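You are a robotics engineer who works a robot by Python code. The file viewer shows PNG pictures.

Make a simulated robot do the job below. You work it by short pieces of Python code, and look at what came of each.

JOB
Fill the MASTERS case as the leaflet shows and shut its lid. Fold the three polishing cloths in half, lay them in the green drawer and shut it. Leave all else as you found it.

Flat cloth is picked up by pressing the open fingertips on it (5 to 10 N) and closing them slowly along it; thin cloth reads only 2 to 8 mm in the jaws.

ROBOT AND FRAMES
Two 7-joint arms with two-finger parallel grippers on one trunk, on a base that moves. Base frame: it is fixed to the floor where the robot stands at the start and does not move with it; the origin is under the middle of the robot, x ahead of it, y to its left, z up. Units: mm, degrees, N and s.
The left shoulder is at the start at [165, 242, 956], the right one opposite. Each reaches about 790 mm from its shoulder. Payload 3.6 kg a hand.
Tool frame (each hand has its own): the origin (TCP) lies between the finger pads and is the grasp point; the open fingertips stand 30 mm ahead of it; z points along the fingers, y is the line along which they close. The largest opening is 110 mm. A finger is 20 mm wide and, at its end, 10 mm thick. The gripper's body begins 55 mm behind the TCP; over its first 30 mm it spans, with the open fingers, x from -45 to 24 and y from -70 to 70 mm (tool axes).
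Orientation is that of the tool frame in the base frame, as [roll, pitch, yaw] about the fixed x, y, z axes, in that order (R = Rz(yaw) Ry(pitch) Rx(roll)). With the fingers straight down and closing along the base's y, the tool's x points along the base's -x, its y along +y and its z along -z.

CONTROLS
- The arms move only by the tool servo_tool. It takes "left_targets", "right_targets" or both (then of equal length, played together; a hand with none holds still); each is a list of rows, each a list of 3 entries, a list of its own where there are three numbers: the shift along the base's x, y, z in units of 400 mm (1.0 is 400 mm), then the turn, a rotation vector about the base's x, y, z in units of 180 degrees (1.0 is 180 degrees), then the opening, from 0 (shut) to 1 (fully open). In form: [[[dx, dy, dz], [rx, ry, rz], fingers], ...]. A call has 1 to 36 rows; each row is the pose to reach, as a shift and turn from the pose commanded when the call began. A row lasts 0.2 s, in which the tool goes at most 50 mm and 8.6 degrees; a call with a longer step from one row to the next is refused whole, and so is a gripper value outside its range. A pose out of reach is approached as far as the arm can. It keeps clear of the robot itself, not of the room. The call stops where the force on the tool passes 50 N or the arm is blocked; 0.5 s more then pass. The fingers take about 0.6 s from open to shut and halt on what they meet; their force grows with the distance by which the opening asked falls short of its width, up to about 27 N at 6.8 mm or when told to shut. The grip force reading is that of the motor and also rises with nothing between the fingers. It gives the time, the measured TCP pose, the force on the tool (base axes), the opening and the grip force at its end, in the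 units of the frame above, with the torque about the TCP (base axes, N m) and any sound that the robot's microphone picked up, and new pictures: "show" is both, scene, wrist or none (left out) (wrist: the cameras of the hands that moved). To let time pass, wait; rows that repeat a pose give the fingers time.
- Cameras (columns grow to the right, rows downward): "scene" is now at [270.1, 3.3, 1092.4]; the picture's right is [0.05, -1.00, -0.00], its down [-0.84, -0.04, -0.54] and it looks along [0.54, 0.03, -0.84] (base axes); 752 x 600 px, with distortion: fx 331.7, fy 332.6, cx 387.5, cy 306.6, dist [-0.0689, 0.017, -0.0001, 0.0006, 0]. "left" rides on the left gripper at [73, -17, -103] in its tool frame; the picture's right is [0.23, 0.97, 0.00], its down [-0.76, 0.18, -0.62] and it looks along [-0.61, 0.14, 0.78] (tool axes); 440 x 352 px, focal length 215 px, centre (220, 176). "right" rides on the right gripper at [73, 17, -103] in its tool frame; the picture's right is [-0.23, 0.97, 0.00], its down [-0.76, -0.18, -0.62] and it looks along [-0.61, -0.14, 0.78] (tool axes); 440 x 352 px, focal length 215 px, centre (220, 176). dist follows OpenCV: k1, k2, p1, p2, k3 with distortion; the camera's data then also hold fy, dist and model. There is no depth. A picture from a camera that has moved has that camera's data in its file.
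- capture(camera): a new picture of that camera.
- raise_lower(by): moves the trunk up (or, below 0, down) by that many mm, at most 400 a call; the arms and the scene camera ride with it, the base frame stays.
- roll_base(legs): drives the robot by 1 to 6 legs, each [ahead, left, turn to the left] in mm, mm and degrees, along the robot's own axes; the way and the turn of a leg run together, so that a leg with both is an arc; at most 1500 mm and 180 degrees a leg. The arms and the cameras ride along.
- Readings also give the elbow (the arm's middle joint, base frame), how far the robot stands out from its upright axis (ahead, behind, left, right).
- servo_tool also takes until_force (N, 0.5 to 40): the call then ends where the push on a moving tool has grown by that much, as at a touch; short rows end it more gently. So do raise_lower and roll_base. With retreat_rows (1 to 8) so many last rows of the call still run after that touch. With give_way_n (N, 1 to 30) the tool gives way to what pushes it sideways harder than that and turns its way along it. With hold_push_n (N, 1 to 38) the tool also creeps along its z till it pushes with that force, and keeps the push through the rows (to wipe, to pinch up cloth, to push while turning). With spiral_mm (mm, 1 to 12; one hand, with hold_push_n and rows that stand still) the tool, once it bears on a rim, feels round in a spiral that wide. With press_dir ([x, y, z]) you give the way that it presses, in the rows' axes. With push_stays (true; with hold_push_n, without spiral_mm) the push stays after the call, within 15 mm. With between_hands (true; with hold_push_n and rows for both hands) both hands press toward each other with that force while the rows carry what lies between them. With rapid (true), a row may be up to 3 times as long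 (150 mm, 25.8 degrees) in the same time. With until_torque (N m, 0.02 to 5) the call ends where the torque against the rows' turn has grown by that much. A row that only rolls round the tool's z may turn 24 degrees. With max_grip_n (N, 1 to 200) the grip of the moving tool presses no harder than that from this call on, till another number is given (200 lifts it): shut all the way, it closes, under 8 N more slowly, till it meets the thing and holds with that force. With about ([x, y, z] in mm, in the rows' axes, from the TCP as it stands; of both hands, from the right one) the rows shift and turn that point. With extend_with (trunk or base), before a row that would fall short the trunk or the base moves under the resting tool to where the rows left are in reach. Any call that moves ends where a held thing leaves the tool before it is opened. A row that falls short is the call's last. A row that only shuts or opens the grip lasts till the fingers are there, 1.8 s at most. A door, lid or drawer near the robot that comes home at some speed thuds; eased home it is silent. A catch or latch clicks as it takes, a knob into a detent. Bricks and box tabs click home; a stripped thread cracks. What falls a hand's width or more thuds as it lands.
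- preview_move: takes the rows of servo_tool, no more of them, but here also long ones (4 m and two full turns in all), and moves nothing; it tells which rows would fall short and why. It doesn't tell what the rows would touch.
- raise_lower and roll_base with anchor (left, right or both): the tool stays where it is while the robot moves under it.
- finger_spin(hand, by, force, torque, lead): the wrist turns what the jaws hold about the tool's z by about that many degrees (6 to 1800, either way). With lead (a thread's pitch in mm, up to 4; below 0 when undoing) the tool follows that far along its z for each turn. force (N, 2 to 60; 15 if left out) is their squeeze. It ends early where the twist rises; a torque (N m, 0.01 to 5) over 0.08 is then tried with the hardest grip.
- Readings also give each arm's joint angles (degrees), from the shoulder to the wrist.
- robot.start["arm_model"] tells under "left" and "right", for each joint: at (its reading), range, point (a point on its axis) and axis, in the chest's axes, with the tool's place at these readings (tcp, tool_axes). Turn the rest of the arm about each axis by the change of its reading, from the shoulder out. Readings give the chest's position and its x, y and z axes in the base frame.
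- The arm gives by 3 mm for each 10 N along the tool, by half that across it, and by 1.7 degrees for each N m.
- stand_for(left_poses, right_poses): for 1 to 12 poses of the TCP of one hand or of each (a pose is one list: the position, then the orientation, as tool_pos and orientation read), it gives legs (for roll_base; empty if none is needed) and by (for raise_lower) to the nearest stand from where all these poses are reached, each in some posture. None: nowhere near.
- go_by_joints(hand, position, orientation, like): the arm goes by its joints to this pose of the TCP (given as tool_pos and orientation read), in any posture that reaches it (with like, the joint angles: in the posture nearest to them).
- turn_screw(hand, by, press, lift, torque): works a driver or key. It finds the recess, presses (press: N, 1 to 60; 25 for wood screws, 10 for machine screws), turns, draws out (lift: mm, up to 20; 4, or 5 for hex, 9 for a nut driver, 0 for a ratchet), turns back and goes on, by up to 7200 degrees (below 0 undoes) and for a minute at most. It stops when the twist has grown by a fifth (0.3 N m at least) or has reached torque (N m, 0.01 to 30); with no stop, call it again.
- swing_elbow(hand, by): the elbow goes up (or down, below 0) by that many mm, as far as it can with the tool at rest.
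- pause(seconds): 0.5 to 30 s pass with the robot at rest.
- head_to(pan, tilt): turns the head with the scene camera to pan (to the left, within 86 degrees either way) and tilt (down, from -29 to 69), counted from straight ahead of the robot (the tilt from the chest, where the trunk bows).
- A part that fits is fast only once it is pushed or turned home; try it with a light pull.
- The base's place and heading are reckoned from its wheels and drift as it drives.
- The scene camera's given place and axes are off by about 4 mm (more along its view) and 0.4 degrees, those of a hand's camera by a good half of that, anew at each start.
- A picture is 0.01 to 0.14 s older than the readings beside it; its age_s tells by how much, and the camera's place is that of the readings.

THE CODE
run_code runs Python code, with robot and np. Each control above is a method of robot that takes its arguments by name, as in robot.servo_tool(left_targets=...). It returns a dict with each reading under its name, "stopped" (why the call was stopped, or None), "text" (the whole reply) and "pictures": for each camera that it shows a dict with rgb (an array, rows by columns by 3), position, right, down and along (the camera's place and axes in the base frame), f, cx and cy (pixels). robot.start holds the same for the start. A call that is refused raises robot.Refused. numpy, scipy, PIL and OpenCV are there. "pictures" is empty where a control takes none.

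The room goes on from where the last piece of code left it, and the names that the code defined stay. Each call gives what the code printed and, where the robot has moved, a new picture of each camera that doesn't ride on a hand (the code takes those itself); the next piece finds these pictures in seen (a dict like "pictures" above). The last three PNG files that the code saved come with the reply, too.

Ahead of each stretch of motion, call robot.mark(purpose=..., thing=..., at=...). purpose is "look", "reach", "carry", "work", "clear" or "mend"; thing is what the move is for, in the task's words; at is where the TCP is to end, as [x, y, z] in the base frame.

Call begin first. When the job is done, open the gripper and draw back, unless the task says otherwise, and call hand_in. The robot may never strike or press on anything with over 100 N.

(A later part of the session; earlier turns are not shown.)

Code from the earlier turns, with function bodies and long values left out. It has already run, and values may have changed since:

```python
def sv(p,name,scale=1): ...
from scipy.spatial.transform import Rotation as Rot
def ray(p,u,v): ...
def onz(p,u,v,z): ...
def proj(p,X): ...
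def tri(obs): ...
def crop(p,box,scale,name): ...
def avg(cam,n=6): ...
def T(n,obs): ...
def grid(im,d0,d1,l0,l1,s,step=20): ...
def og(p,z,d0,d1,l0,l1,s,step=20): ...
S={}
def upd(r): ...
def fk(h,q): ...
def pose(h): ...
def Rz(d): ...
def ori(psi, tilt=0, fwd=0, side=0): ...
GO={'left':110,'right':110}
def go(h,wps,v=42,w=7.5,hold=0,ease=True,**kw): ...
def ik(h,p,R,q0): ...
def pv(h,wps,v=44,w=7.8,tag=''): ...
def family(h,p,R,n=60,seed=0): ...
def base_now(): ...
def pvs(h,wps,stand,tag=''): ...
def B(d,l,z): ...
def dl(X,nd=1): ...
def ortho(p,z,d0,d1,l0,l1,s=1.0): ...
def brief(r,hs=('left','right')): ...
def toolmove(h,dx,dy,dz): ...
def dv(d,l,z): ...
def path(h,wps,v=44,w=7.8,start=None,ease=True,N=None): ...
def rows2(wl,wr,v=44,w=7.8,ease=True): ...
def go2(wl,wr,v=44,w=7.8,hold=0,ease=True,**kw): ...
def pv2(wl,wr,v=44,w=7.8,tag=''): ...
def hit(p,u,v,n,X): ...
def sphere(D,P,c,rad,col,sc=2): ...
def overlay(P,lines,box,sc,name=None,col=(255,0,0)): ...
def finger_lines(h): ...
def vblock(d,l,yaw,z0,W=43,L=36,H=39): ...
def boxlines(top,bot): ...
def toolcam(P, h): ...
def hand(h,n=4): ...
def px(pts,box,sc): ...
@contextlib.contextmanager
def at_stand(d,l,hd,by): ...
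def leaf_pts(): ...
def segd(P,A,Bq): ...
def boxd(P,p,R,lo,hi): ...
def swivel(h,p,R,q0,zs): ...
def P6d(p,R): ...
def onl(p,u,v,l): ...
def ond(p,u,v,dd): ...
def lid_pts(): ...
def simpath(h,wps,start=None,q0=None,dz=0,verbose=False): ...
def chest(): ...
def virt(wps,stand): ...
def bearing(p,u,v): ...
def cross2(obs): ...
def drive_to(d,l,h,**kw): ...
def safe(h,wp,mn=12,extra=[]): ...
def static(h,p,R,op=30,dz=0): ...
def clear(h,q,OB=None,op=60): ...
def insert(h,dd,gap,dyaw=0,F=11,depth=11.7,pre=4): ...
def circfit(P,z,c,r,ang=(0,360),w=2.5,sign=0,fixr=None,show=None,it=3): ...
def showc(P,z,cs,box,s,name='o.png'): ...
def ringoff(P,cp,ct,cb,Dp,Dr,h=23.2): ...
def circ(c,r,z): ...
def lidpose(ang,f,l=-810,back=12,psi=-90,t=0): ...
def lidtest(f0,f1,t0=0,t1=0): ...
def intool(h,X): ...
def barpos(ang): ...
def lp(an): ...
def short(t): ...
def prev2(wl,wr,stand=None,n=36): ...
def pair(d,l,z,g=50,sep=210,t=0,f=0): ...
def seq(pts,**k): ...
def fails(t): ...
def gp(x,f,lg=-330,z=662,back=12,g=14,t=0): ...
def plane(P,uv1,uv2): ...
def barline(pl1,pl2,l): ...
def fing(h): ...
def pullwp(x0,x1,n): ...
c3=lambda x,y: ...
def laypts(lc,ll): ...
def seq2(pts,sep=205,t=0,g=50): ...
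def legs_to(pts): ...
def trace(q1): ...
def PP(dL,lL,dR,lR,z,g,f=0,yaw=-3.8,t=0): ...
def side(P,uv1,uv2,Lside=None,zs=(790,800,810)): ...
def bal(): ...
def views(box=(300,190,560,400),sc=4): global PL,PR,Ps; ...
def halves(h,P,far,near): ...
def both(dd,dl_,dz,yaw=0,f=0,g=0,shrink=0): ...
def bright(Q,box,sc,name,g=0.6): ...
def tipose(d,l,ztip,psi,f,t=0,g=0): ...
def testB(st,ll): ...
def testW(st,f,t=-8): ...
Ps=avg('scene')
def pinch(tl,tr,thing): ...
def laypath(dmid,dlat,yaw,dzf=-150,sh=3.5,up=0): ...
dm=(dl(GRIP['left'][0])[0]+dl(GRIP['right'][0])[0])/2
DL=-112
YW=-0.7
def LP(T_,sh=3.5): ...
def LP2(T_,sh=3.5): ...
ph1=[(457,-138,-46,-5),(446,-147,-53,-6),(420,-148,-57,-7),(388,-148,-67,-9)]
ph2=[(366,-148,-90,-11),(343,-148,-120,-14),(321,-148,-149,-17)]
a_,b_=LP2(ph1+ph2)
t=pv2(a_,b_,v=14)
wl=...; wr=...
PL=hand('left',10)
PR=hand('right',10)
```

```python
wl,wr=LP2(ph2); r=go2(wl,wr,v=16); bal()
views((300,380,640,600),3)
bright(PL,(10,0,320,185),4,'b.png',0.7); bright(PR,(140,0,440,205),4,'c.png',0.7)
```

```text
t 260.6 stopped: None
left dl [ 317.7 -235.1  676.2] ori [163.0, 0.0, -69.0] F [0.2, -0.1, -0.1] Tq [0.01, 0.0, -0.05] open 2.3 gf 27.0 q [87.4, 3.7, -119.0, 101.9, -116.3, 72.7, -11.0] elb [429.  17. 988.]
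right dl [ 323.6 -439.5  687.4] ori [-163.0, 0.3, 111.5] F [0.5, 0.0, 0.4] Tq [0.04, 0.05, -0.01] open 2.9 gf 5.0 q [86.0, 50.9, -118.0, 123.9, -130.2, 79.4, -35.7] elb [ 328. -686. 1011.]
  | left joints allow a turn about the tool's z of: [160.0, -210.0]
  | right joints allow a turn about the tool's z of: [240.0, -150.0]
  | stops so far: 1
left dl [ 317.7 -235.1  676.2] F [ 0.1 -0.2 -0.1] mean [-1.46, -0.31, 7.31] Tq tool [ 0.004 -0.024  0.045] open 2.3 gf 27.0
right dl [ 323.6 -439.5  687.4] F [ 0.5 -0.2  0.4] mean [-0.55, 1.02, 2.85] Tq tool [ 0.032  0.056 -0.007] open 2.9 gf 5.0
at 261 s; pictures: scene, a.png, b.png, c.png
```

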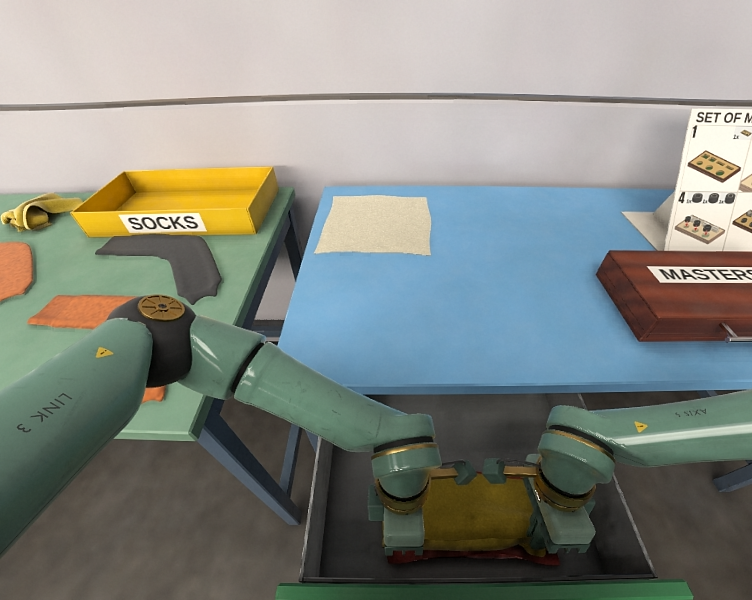

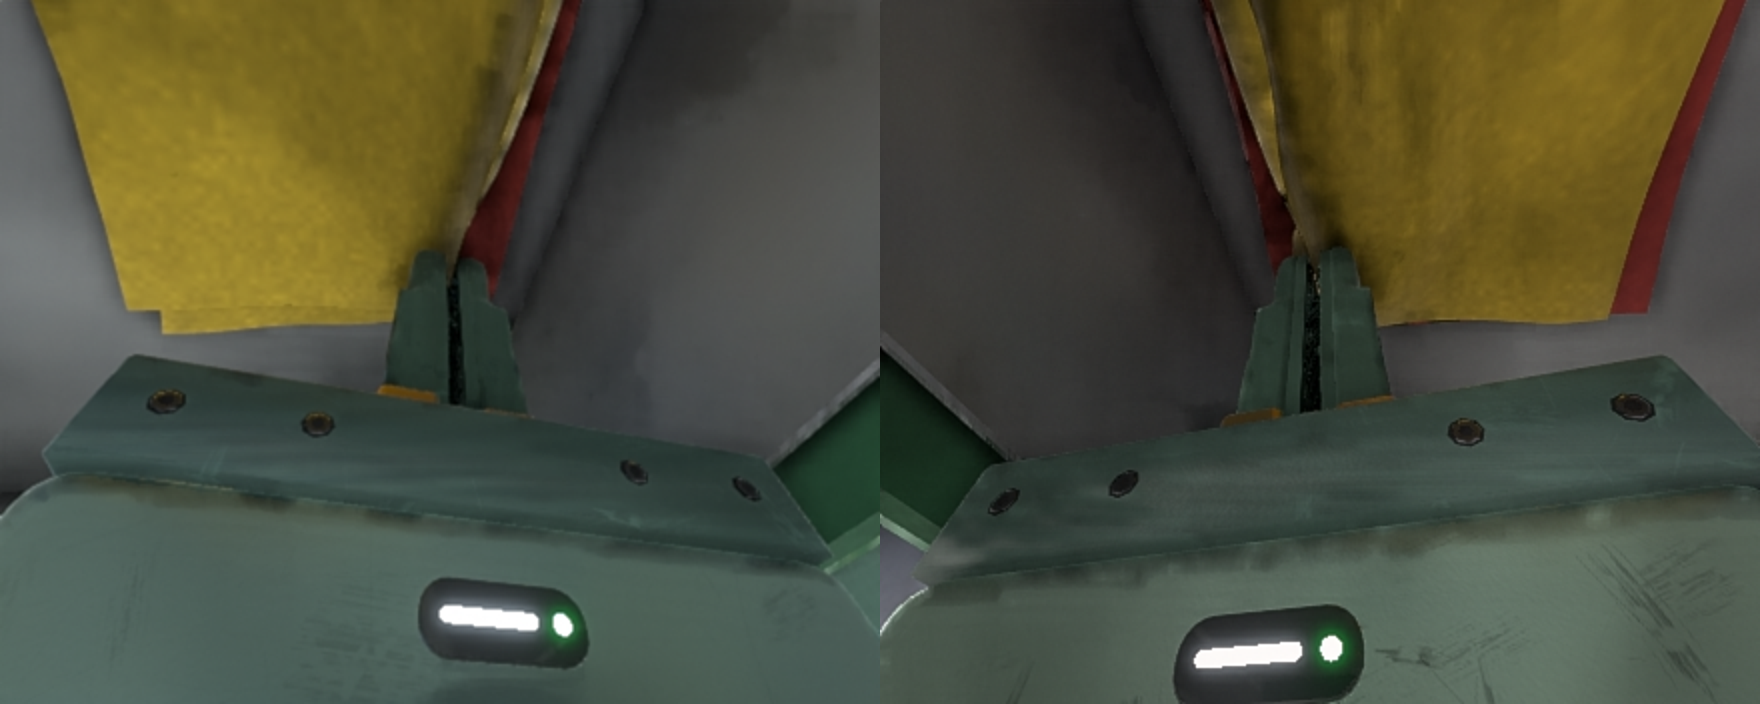

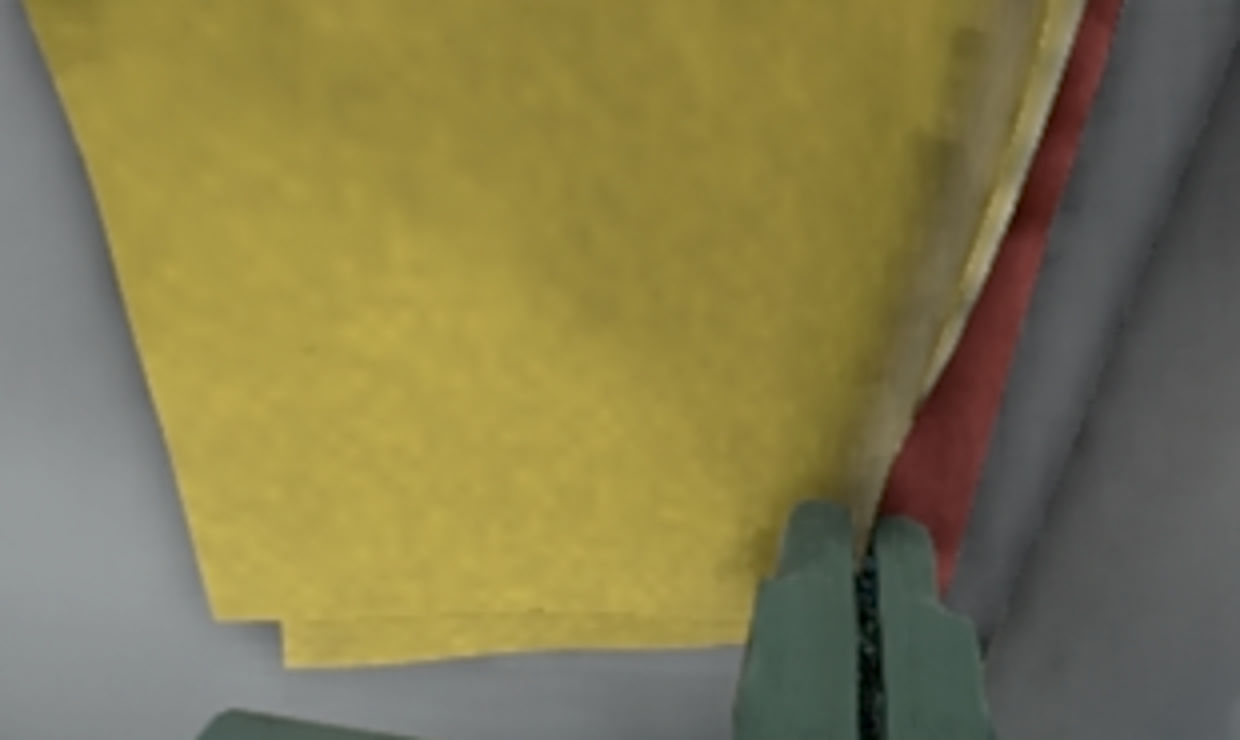

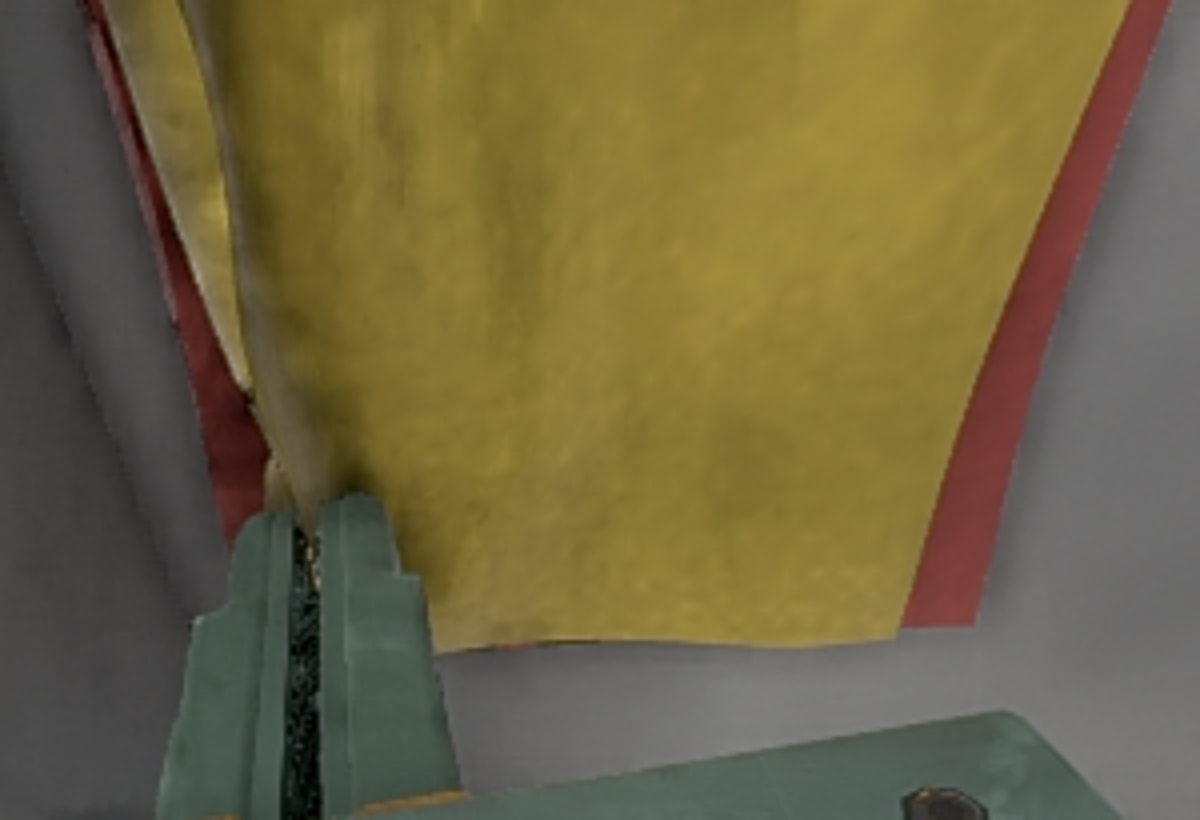

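```python
def cpose(h,d,l,dz,f,t=-8,g=0):
    """pose with the lower fingertip's edge at (d,l), dz above the bench as that arm reads it"""
    zb={'left':795.7,'right':807.0}[h]
    R=ori(90 if h=='left' else -90,t,f); fr=np.radians(f)
    tip=B(d+8*np.cos(fr)*min(f/15,1),l,zb+dz+8*np.sin(fr)+8*abs(np.sin(np.radians(t))))
    return (tip-R.apply([0,0,30]),R,g)
w=[both(326-dm,-148,-120,YW,-16,44),both(368-dm,-140,-35,YW,-10,44),both(445-dm,-110,60,0,-2,30),both(620-dm,-30,85,0,14,10)]
wl=[x[0] for x in w]+[cpose('left',800,-86,50,36),cpose('left',843,-86,22,40)]
wr=[x[1] for x in w]+[cpose('right',800,-287,50,36),cpose('right',840,-287,22,40)]
GO['left']=GO['right']=22
t=pv2(wl,wr)
drag=[(0,40),(-100,30),(-200,19),(-292,8)]
fl=wl+[cpose('left',843+x,-86,0,f,-8*f/40) for x,f in drag]; fr_=wr+[cpose('right',840+x,-287,0,f,-8*f/40) for x,f in drag]
print(fails(prev2(fl,fr_)))
```

```text
17 rows: every row is in reach
OK
at 261 s; pictures: scene
```

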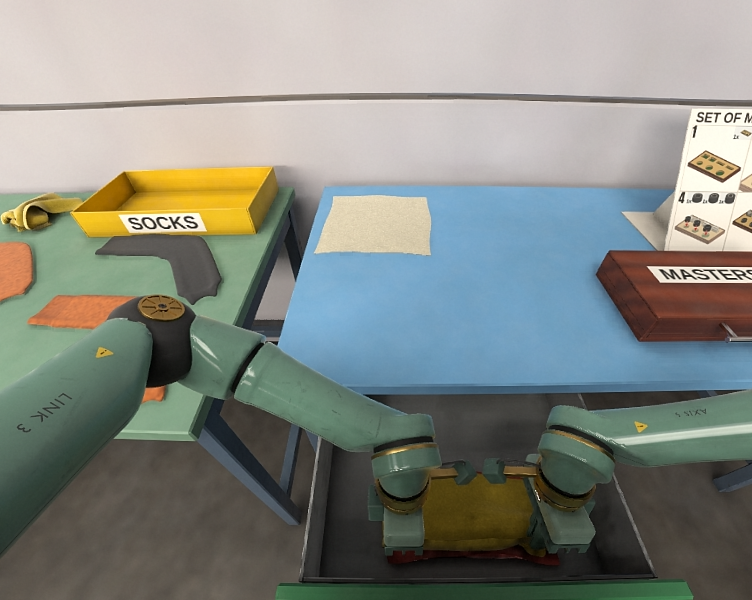

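```python
robot.mark(purpose="clear",thing="yellow polishing cloth",at=list(wl[2][0]))
op=[[[0,0,0],[0,0,0],24/110],[[0,0,2/400],[0,0,0],34/110]]
r=upd(robot.servo_tool(left_targets=op,right_targets=op)); GO['left']=GO['right']=34; print(S['left_opening'],S['right_opening'])
robot.mark(purpose="reach",thing="white polishing cloth",at=list(wl[-1][0]))
r=go2(wl,wr,v=40); bal()
views((250,150,520,330),4); bright(Ps,(350,440,590,585),5,'c.png',0.7)
```

```text
34.4 33.8
t 266.4 stopped: None
left dl [830.3 -81.8 846.6] ori [-139.9, -6.2, -73.0] F [-0.4, 0.2, 0.5] Tq [-0.01, 0.04, 0.03] open 0.0 gf 20.6 q [97.4, 9.1, -100.9, 35.0, -110.0, 45.4, -70.3] elb [ 443.   44. 1050.]
right dl [ 827.  -291.   857.8] ori [140.0, -6.2, 117.2] F [0.4, 0.1, -0.2] Tq [-0.02, 0.01, 0.01] open 0.0 gf 20.7 q [95.3, -3.9, -89.6, 21.1, -118.8, 50.2, -75.8] elb [ 435. -411. 1044.]
  | left joints allow a turn about the tool's z of: [100.0, -250.0]
  | right joints allow a turn about the tool's z of: [250.0, -100.0]
  | stops so far: 1
left dl [830.3 -81.8 846.6] F [-0.3  0.3  0.5] mean [-1.46, -0.31, 7.31] Tq tool [-0.038 -0.024 -0.025] open 0.0 gf 20.6
right dl [ 827.  -291.   857.8] F [ 0.4 -0.1 -0.2] mean [-0.55, 1.02, 2.85] Tq tool [ 0.019 -0.005 -0.015] open 0.0 gf 20.7
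at 266 s; pictures: scene, a.png, b.png, c.png
```

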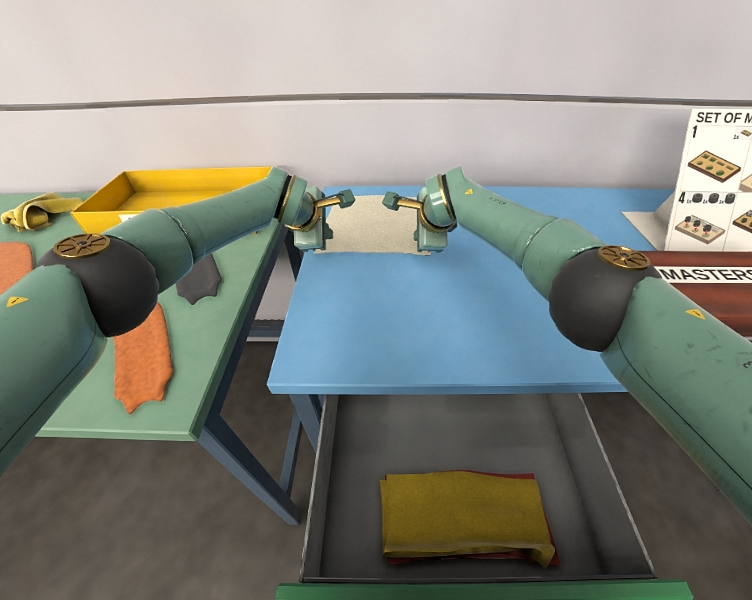

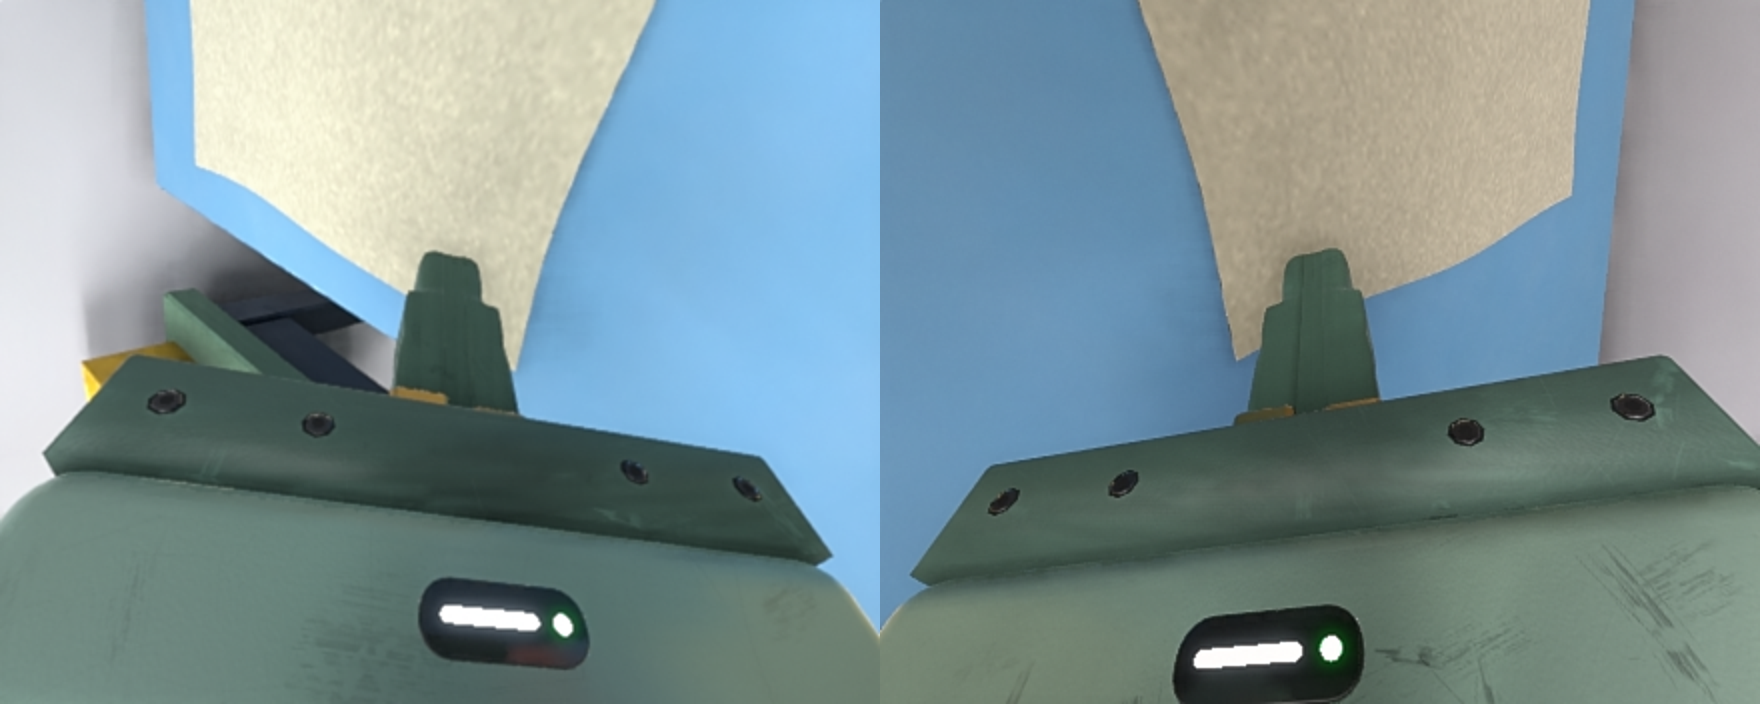

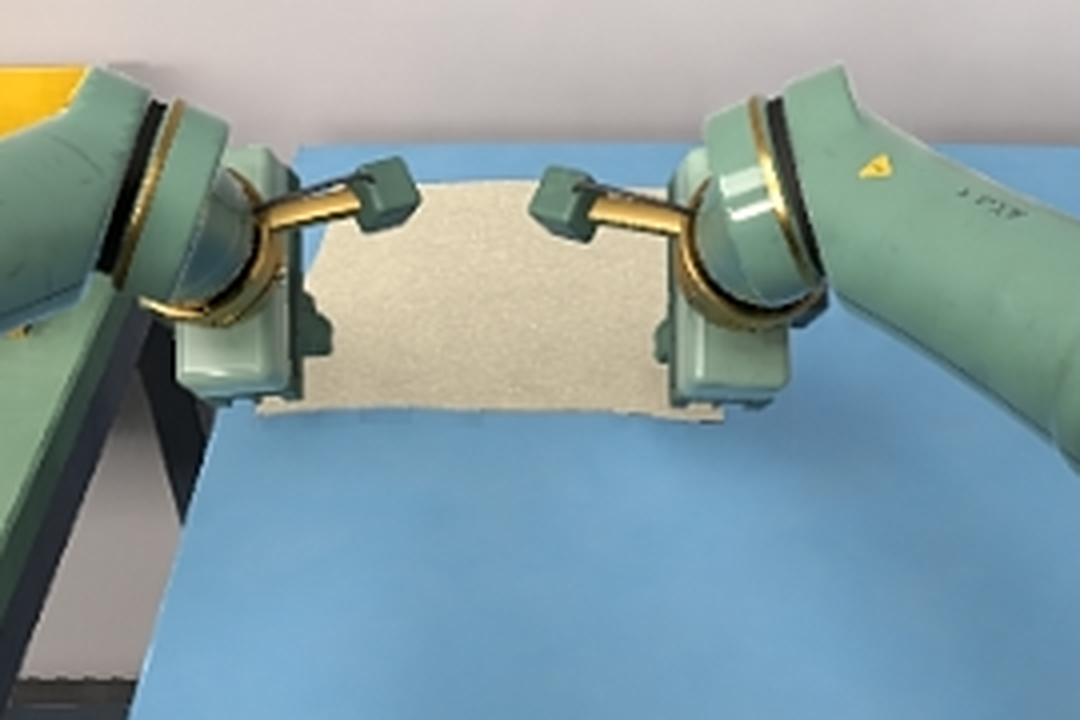

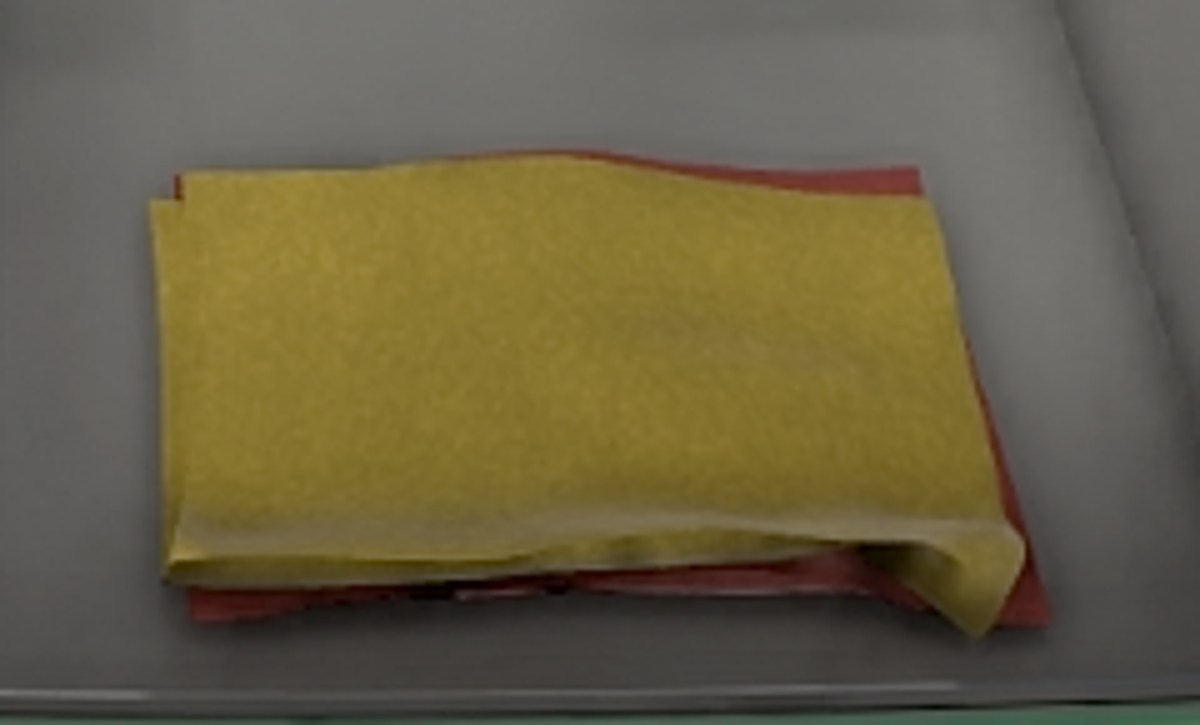

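```python
side(PL,(98,82),(258,186),zs=(790,795)); side(PR,(346,98),(179,180),zs=(805,810))
for z,h,Q,uv in ((793,'left',PL,(272,130)),(808,'right',PR,(168,130))): print(h,'near edge',dl(onz(Q,*uv,z))[:2])
```

```text
790 [1087.1  -65.6] [824.9 -49. ] len 262.7 mid [956.  -57.3]
795 [1077.   -67.9] [823.2 -51.9] len 254.3 mid [950.1 -59.9]
805 [1083.4 -328.4] [ 817.7 -314.6] len 266.1 mid [ 950.6 -321.5]
810 [1072.9 -325.2] [ 816.  -311.9] len 257.2 mid [ 944.4 -318.5]
left near edge [829.3 -98.2]
right near edge [ 822.2 -273.3]
at 266 s; pictures: none, as the robot has not moved
```

```python
r=go2([cpose('left',847,-85,2,40)],[cpose('right',838,-287,3,40)],v=14)
if r['stopped'] is None:
    drag=[(-50,35),(-100,30),(-200,19),(-296,8)]
    fl=[cpose('left',847+x,-85+x*0.03,2,f,-8*f/40) for x,f in drag]; fr_=[cpose('right',838+x,-287+x*0.03,3,f,-8*f/40) for x,f in drag]
    RL_,RR_=rows2(fl,fr_,v=24)
    st_=[[[0,0,0],[0,0,0],0.0]]*3
    robot.mark(purpose="work",thing="white polishing cloth",at=list(fl[-1][0]))
    r=upd(robot.servo_tool(left_targets=st_+RL_,right_targets=st_+RR_,hold_push_n=4.5,press_dir=[0,0,-1])); print(r['stopped'],r['time']); bal()
    views((240,190,520,400),4)
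```

```text
t 268.1 stopped: None
left dl [833.6 -81.2 826.8] ori [-139.6, -6.3, -73.1] F [-0.1, 0.1, 0.2] Tq [-0.01, 0.05, 0.04] open 0.0 gf 21.3 q [94.5, 6.4, -99.3, 28.6, -108.0, 43.0, -74.4] elb [ 441.   28. 1035.]
right dl [ 825.2 -291.4  839. ] ori [139.6, -6.1, 117.3] F [-0.1, -0.1, -0.4] Tq [0.0, -0.05, 0.01] open 0.0 gf 20.6 q [93.3, -4.0, -89.9, 20.8, -119.4, 47.6, -74.3] elb [ 433. -410. 1034.]
  | left joints allow a turn about the tool's z of: [100.0, -250.0]
  | right joints allow a turn about the tool's z of: [260.0, -100.0]
  | stops so far: 1
None 271.8
left dl [552.3 -92.6 826.9] F [ 3.  -0.9  4.5] mean [-1.46, -0.31, 7.31] Tq tool [ 0.026 -0.01   0.012] open 0.0 gf 21.0
right dl [ 543.3 -296.4  837. ] F [4.  0.8 4.7] mean [-0.55, 1.02, 2.85] Tq tool [ 0.003 -0.028 -0.024] open 0.0 gf 20.7
at 272 s; pictures: scene, a.png, b.png
```

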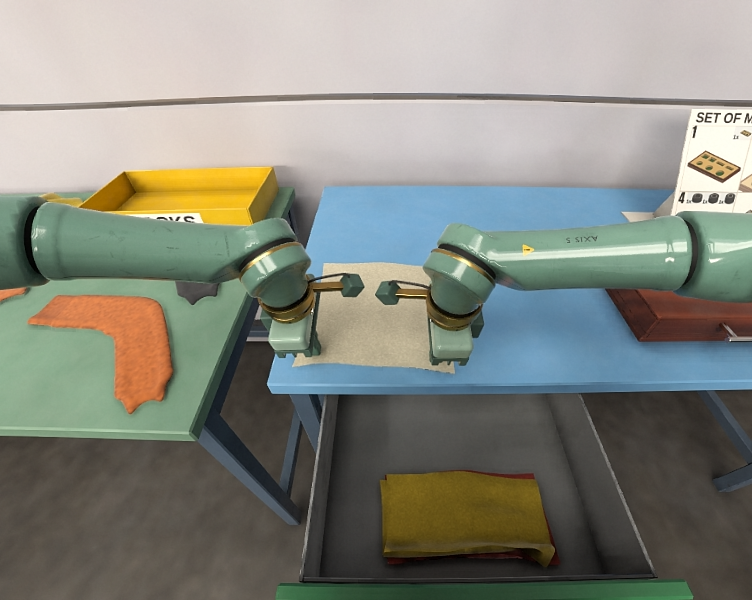

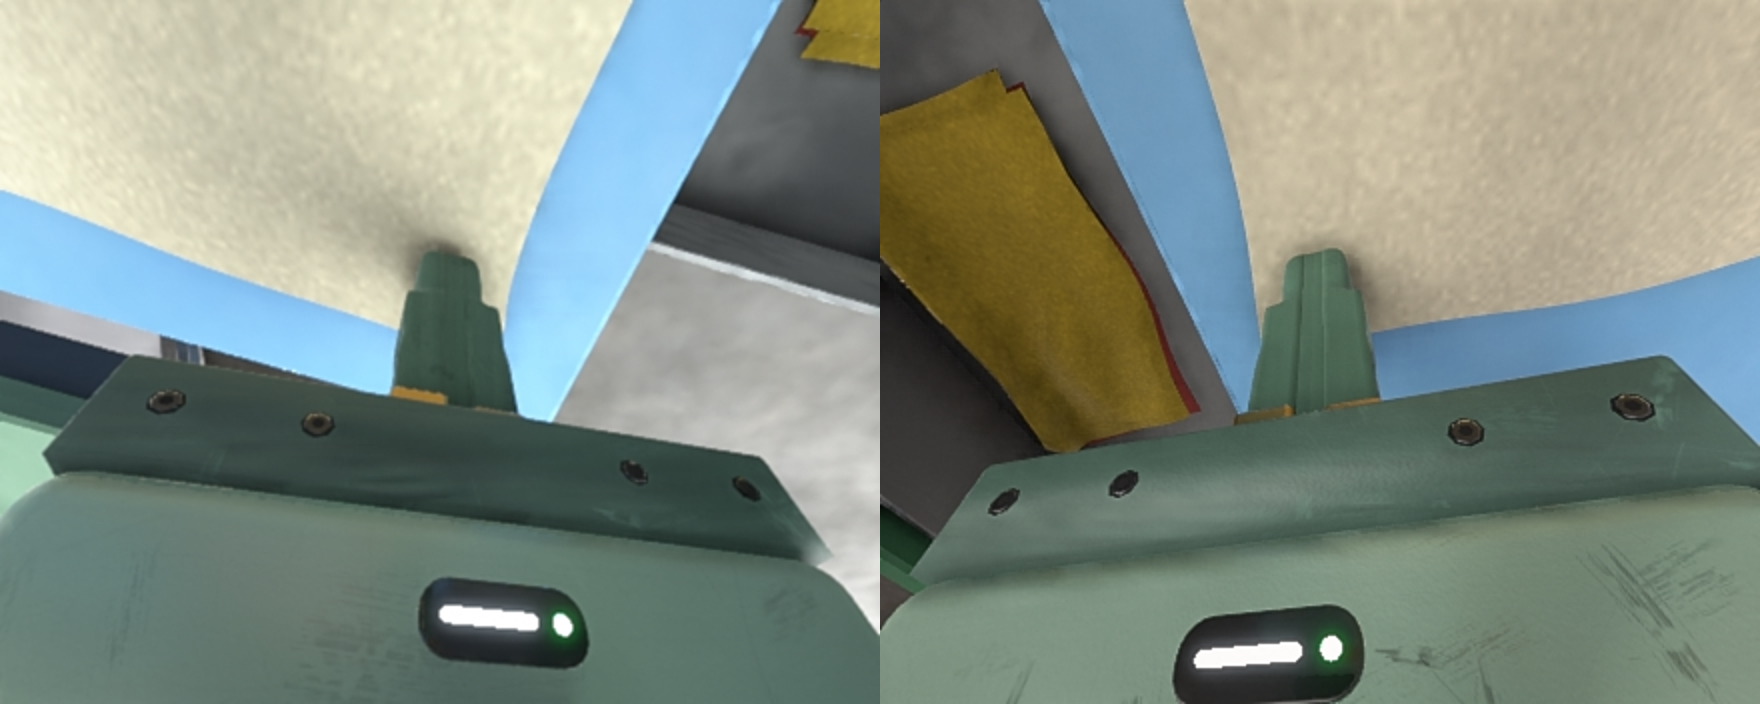

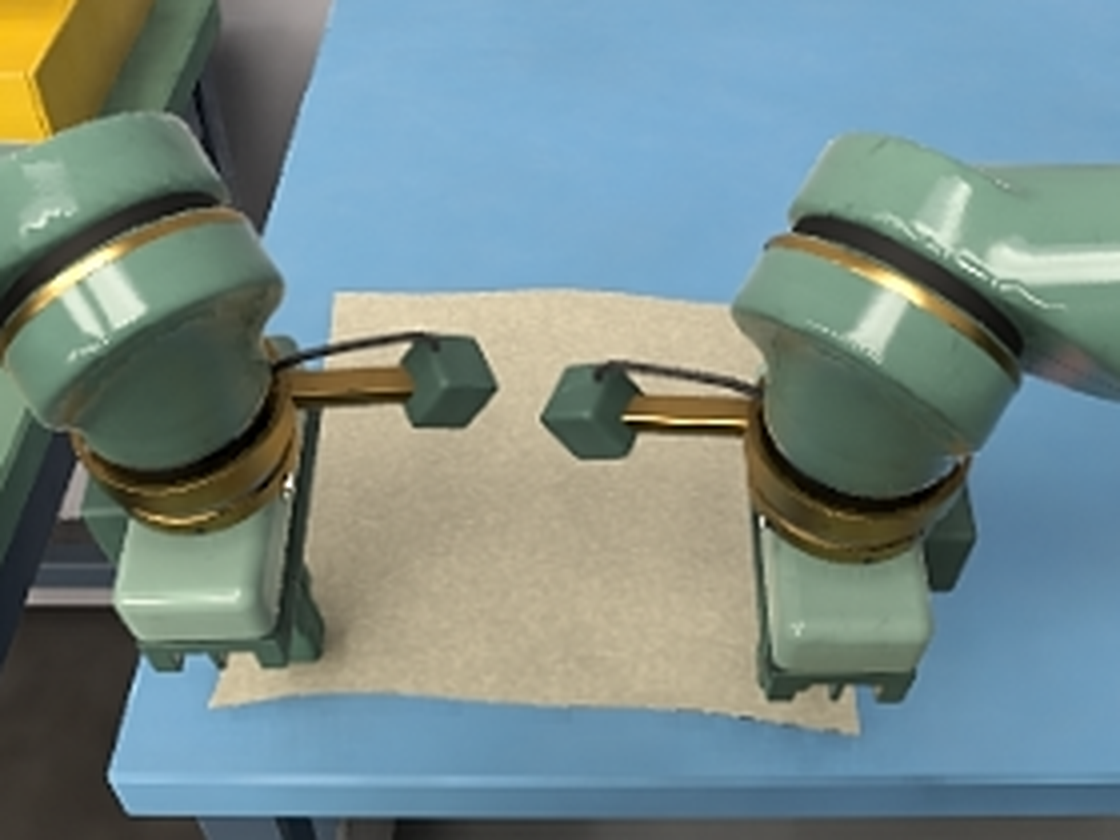

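```python
cs=[dl(onz(Ps,*uv,803))[:2] for uv in [(292.3,367),(454.8,373.5),(323.8,263)]]; print(cs)
yw=-3.3
mL=(cs[0]+cs[2])/2; mR=mL+(cs[1]-cs[0]); print(mL,mR)
hl=(B(mL[0],mL[1]-22,858),ori(90+yw),52); hr=(B(mR[0]+7,mR[1]+27,869),ori(-90+yw),52)
pl,Rl=pose('left'); pr,Rr=pose('right')
robot.mark(purpose="reach",thing="white polishing cloth",at=list(hl[0]-np.array([0,0,32])))
r=go2([(pl+[0,0,24],Rl,0),hl],[(pr+[0,0,24],Rr,0),hr],v=28)
views((240,190,520,400),4)
```

```text
[array([525.9, -68.5]), array([ 512. , -325.5]), array([789. , -86.2])]
[657.45 -77.35] [ 643.55 -334.35]
t 273.6 stopped: None
left dl [ 655.8 -100.   856.3] ori [179.3, 0.3, -70.9] F [0.0, -0.5, 0.1] Tq [0.07, 0.0, -0.01] open 51.7 gf 0.0 q [110.7, 15.3, -112.6, 63.6, -100.7, 89.6, -74.0] elb [ 441.   78. 1116.]
right dl [ 649.1 -307.3  867.4] ori [-179.3, -0.1, 108.5] F [0.1, 0.5, -0.1] Tq [-0.06, 0.01, 0.0] open 52.1 gf 0.1 q [107.7, 12.3, -104.3, 62.2, -108.9, 96.1, -67.6] elb [ 439. -500. 1104.]
  | left joints allow a turn about the tool's z of: [90.0, -250.0]
  | right joints allow a turn about the tool's z of: [260.0, -100.0]
  | stops so far: 1
at 274 s; pictures: scene, a.png, b.png
```

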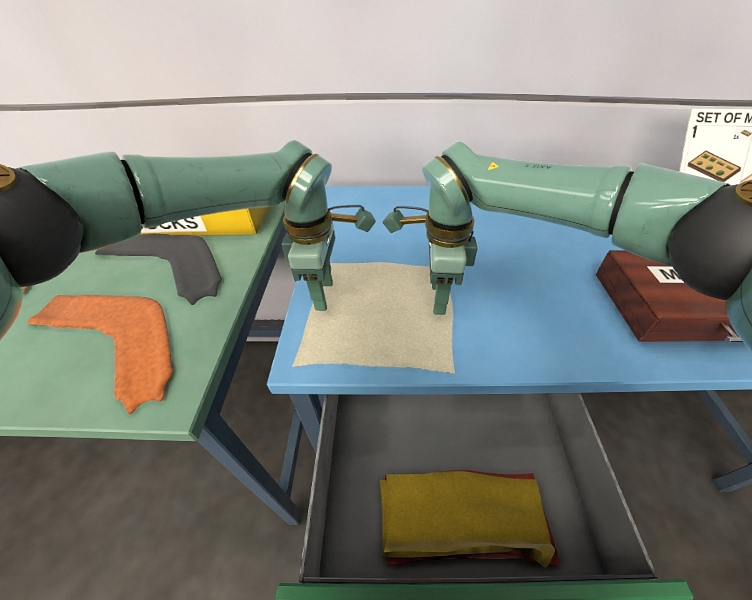

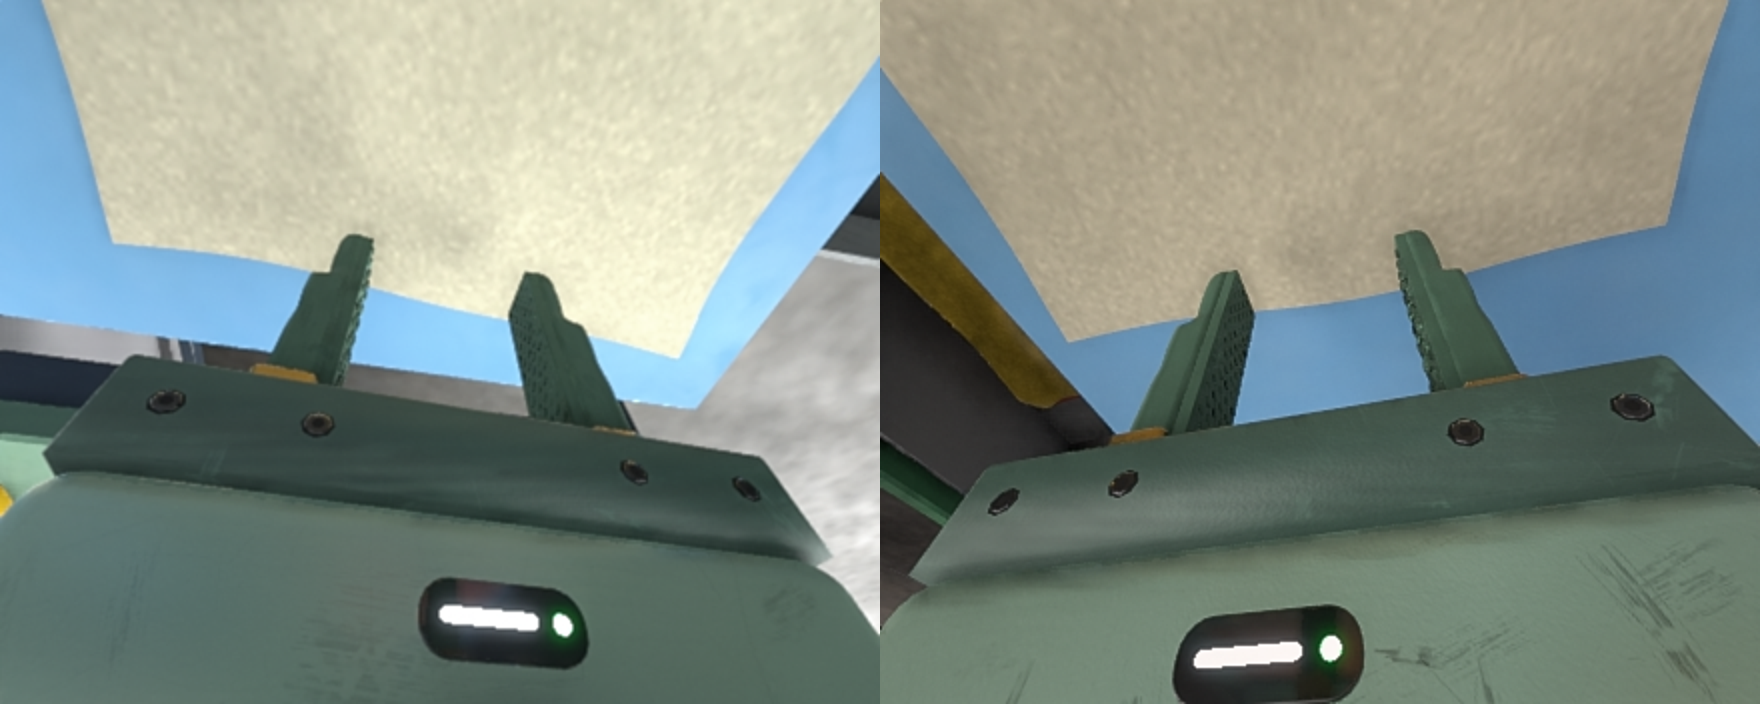

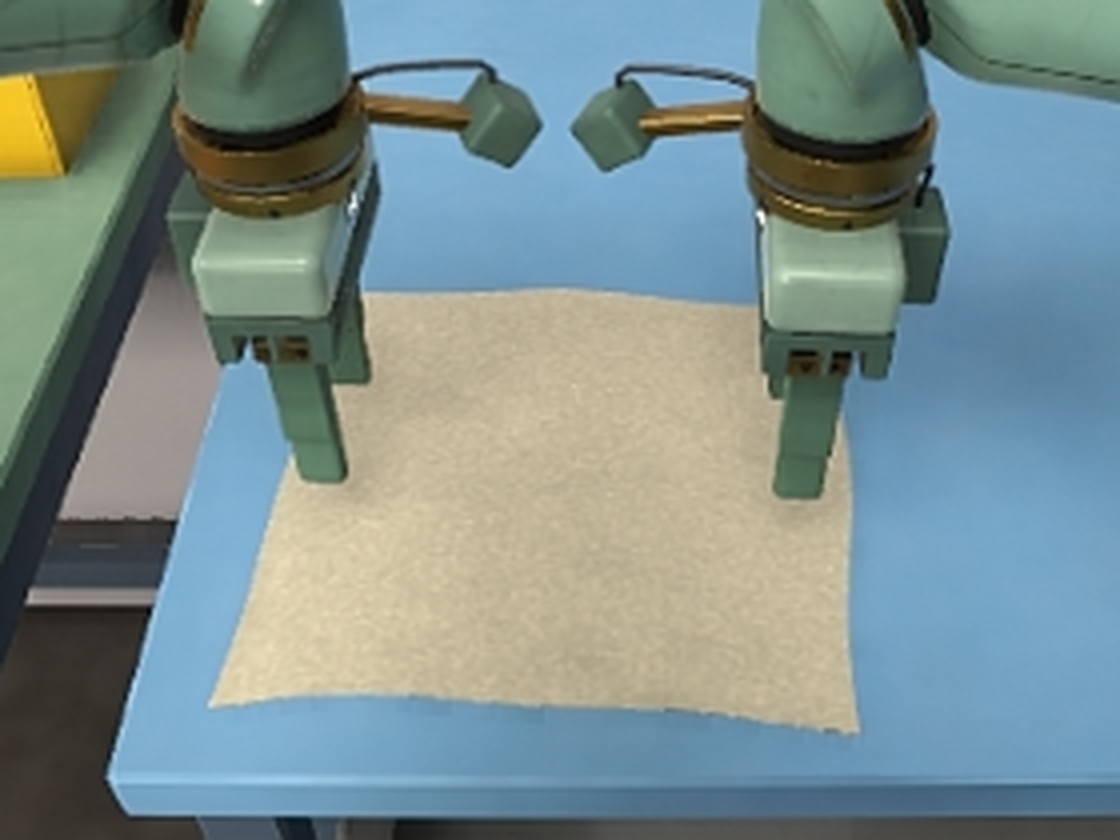

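```python
def midof(Q,uv1,uv2,z):
    A=dl(onz(Q,*uv1,z)); C=dl(onz(Q,*uv2,z)); print(A[:2],C[:2],np.linalg.norm(A-C).round(1)); return (A+C)[:2]/2
mL=midof(PL,(56.5,121),(339.7,179.3),792); mR=midof(PR,(393.5,112),(94.3,171),808); print(mL,mR)
RLp=ori(90+yw)*Rot.from_rotvec([np.radians(-0.1),0,0])
tl=(B(mL[0]+1.5,mL[1]-31,829.5),RLp,52); tr=(B(mR[0]+6,tl and dl(tl[0])[1]-209,840.5),ori(-90+yw),52); print(dl(tl[0]),dl(tr[0]))
r=go2([tl],[tr],v=20)
if r['stopped'] is None:
    robot.mark(purpose="work",thing="white polishing cloth",at=list(tl[0]-np.array([0,0,4])))
    ops=[52]*4+list(np.linspace(52,14,9)[1:])+[0,0]
    rows=[[[0,0,0],[0,0,0],o/110] for o in ops]
    r=upd(robot.servo_tool(left_targets=rows,right_targets=rows,hold_push_n=6.5)); GO['left']=GO['right']=0; print(r['stopped'],r['time']); bal()
    views((240,190,520,400),4)
```

```text
[789.2 -76.4] [526.9 -58.3] 262.9
[ 779.5 -337. ] [ 518. -321.] 262.0
[658.05 -67.35] [ 648.75 -329.  ]
[659.6 -98.4 829.5] [ 654.8 -307.4  840.5]
t 274.5 stopped: None
left dl [659.9 -97.6 829.3] ori [179.8, 0.3, -71.6] F [0.1, -0.1, 0.4] Tq [0.02, 0.02, -0.01] open 51.7 gf 0.0 q [107.6, 14.7, -112.9, 61.5, -101.4, 86.7, -74.3] elb [ 442.   76. 1099.]
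right dl [ 654.2 -307.7  839.7] ori [-179.8, -0.1, 108.5] F [0.2, 0.1, 0.1] Tq [-0.01, 0.05, 0.0] open 52.1 gf 0.1 q [104.6, 11.2, -104.6, 59.6, -109.7, 93.1, -67.5] elb [ 441. -494. 1087.]
  | left joints allow a turn about the tool's z of: [90.0, -250.0]
  | right joints allow a turn about the tool's z of: [260.0, -100.0]
  | stops so far: 1
None 282.5
left dl [659.5 -97.9 825.6] F [-0.1 -0.3  5. ] mean [-0.49, -0.35, 6.15] Tq tool [-0.07  -0.076 -0.009] open 2.5 gf 27.2
right dl [ 654.2 -307.2  836.8] F [-0.5  1.1  7.7] mean [-0.13, 0.79, 6.2] Tq tool [ 0.079 -0.015 -0.04 ] open 4.0 gf 5.4
at 283 s; pictures: scene, a.png, b.png
```

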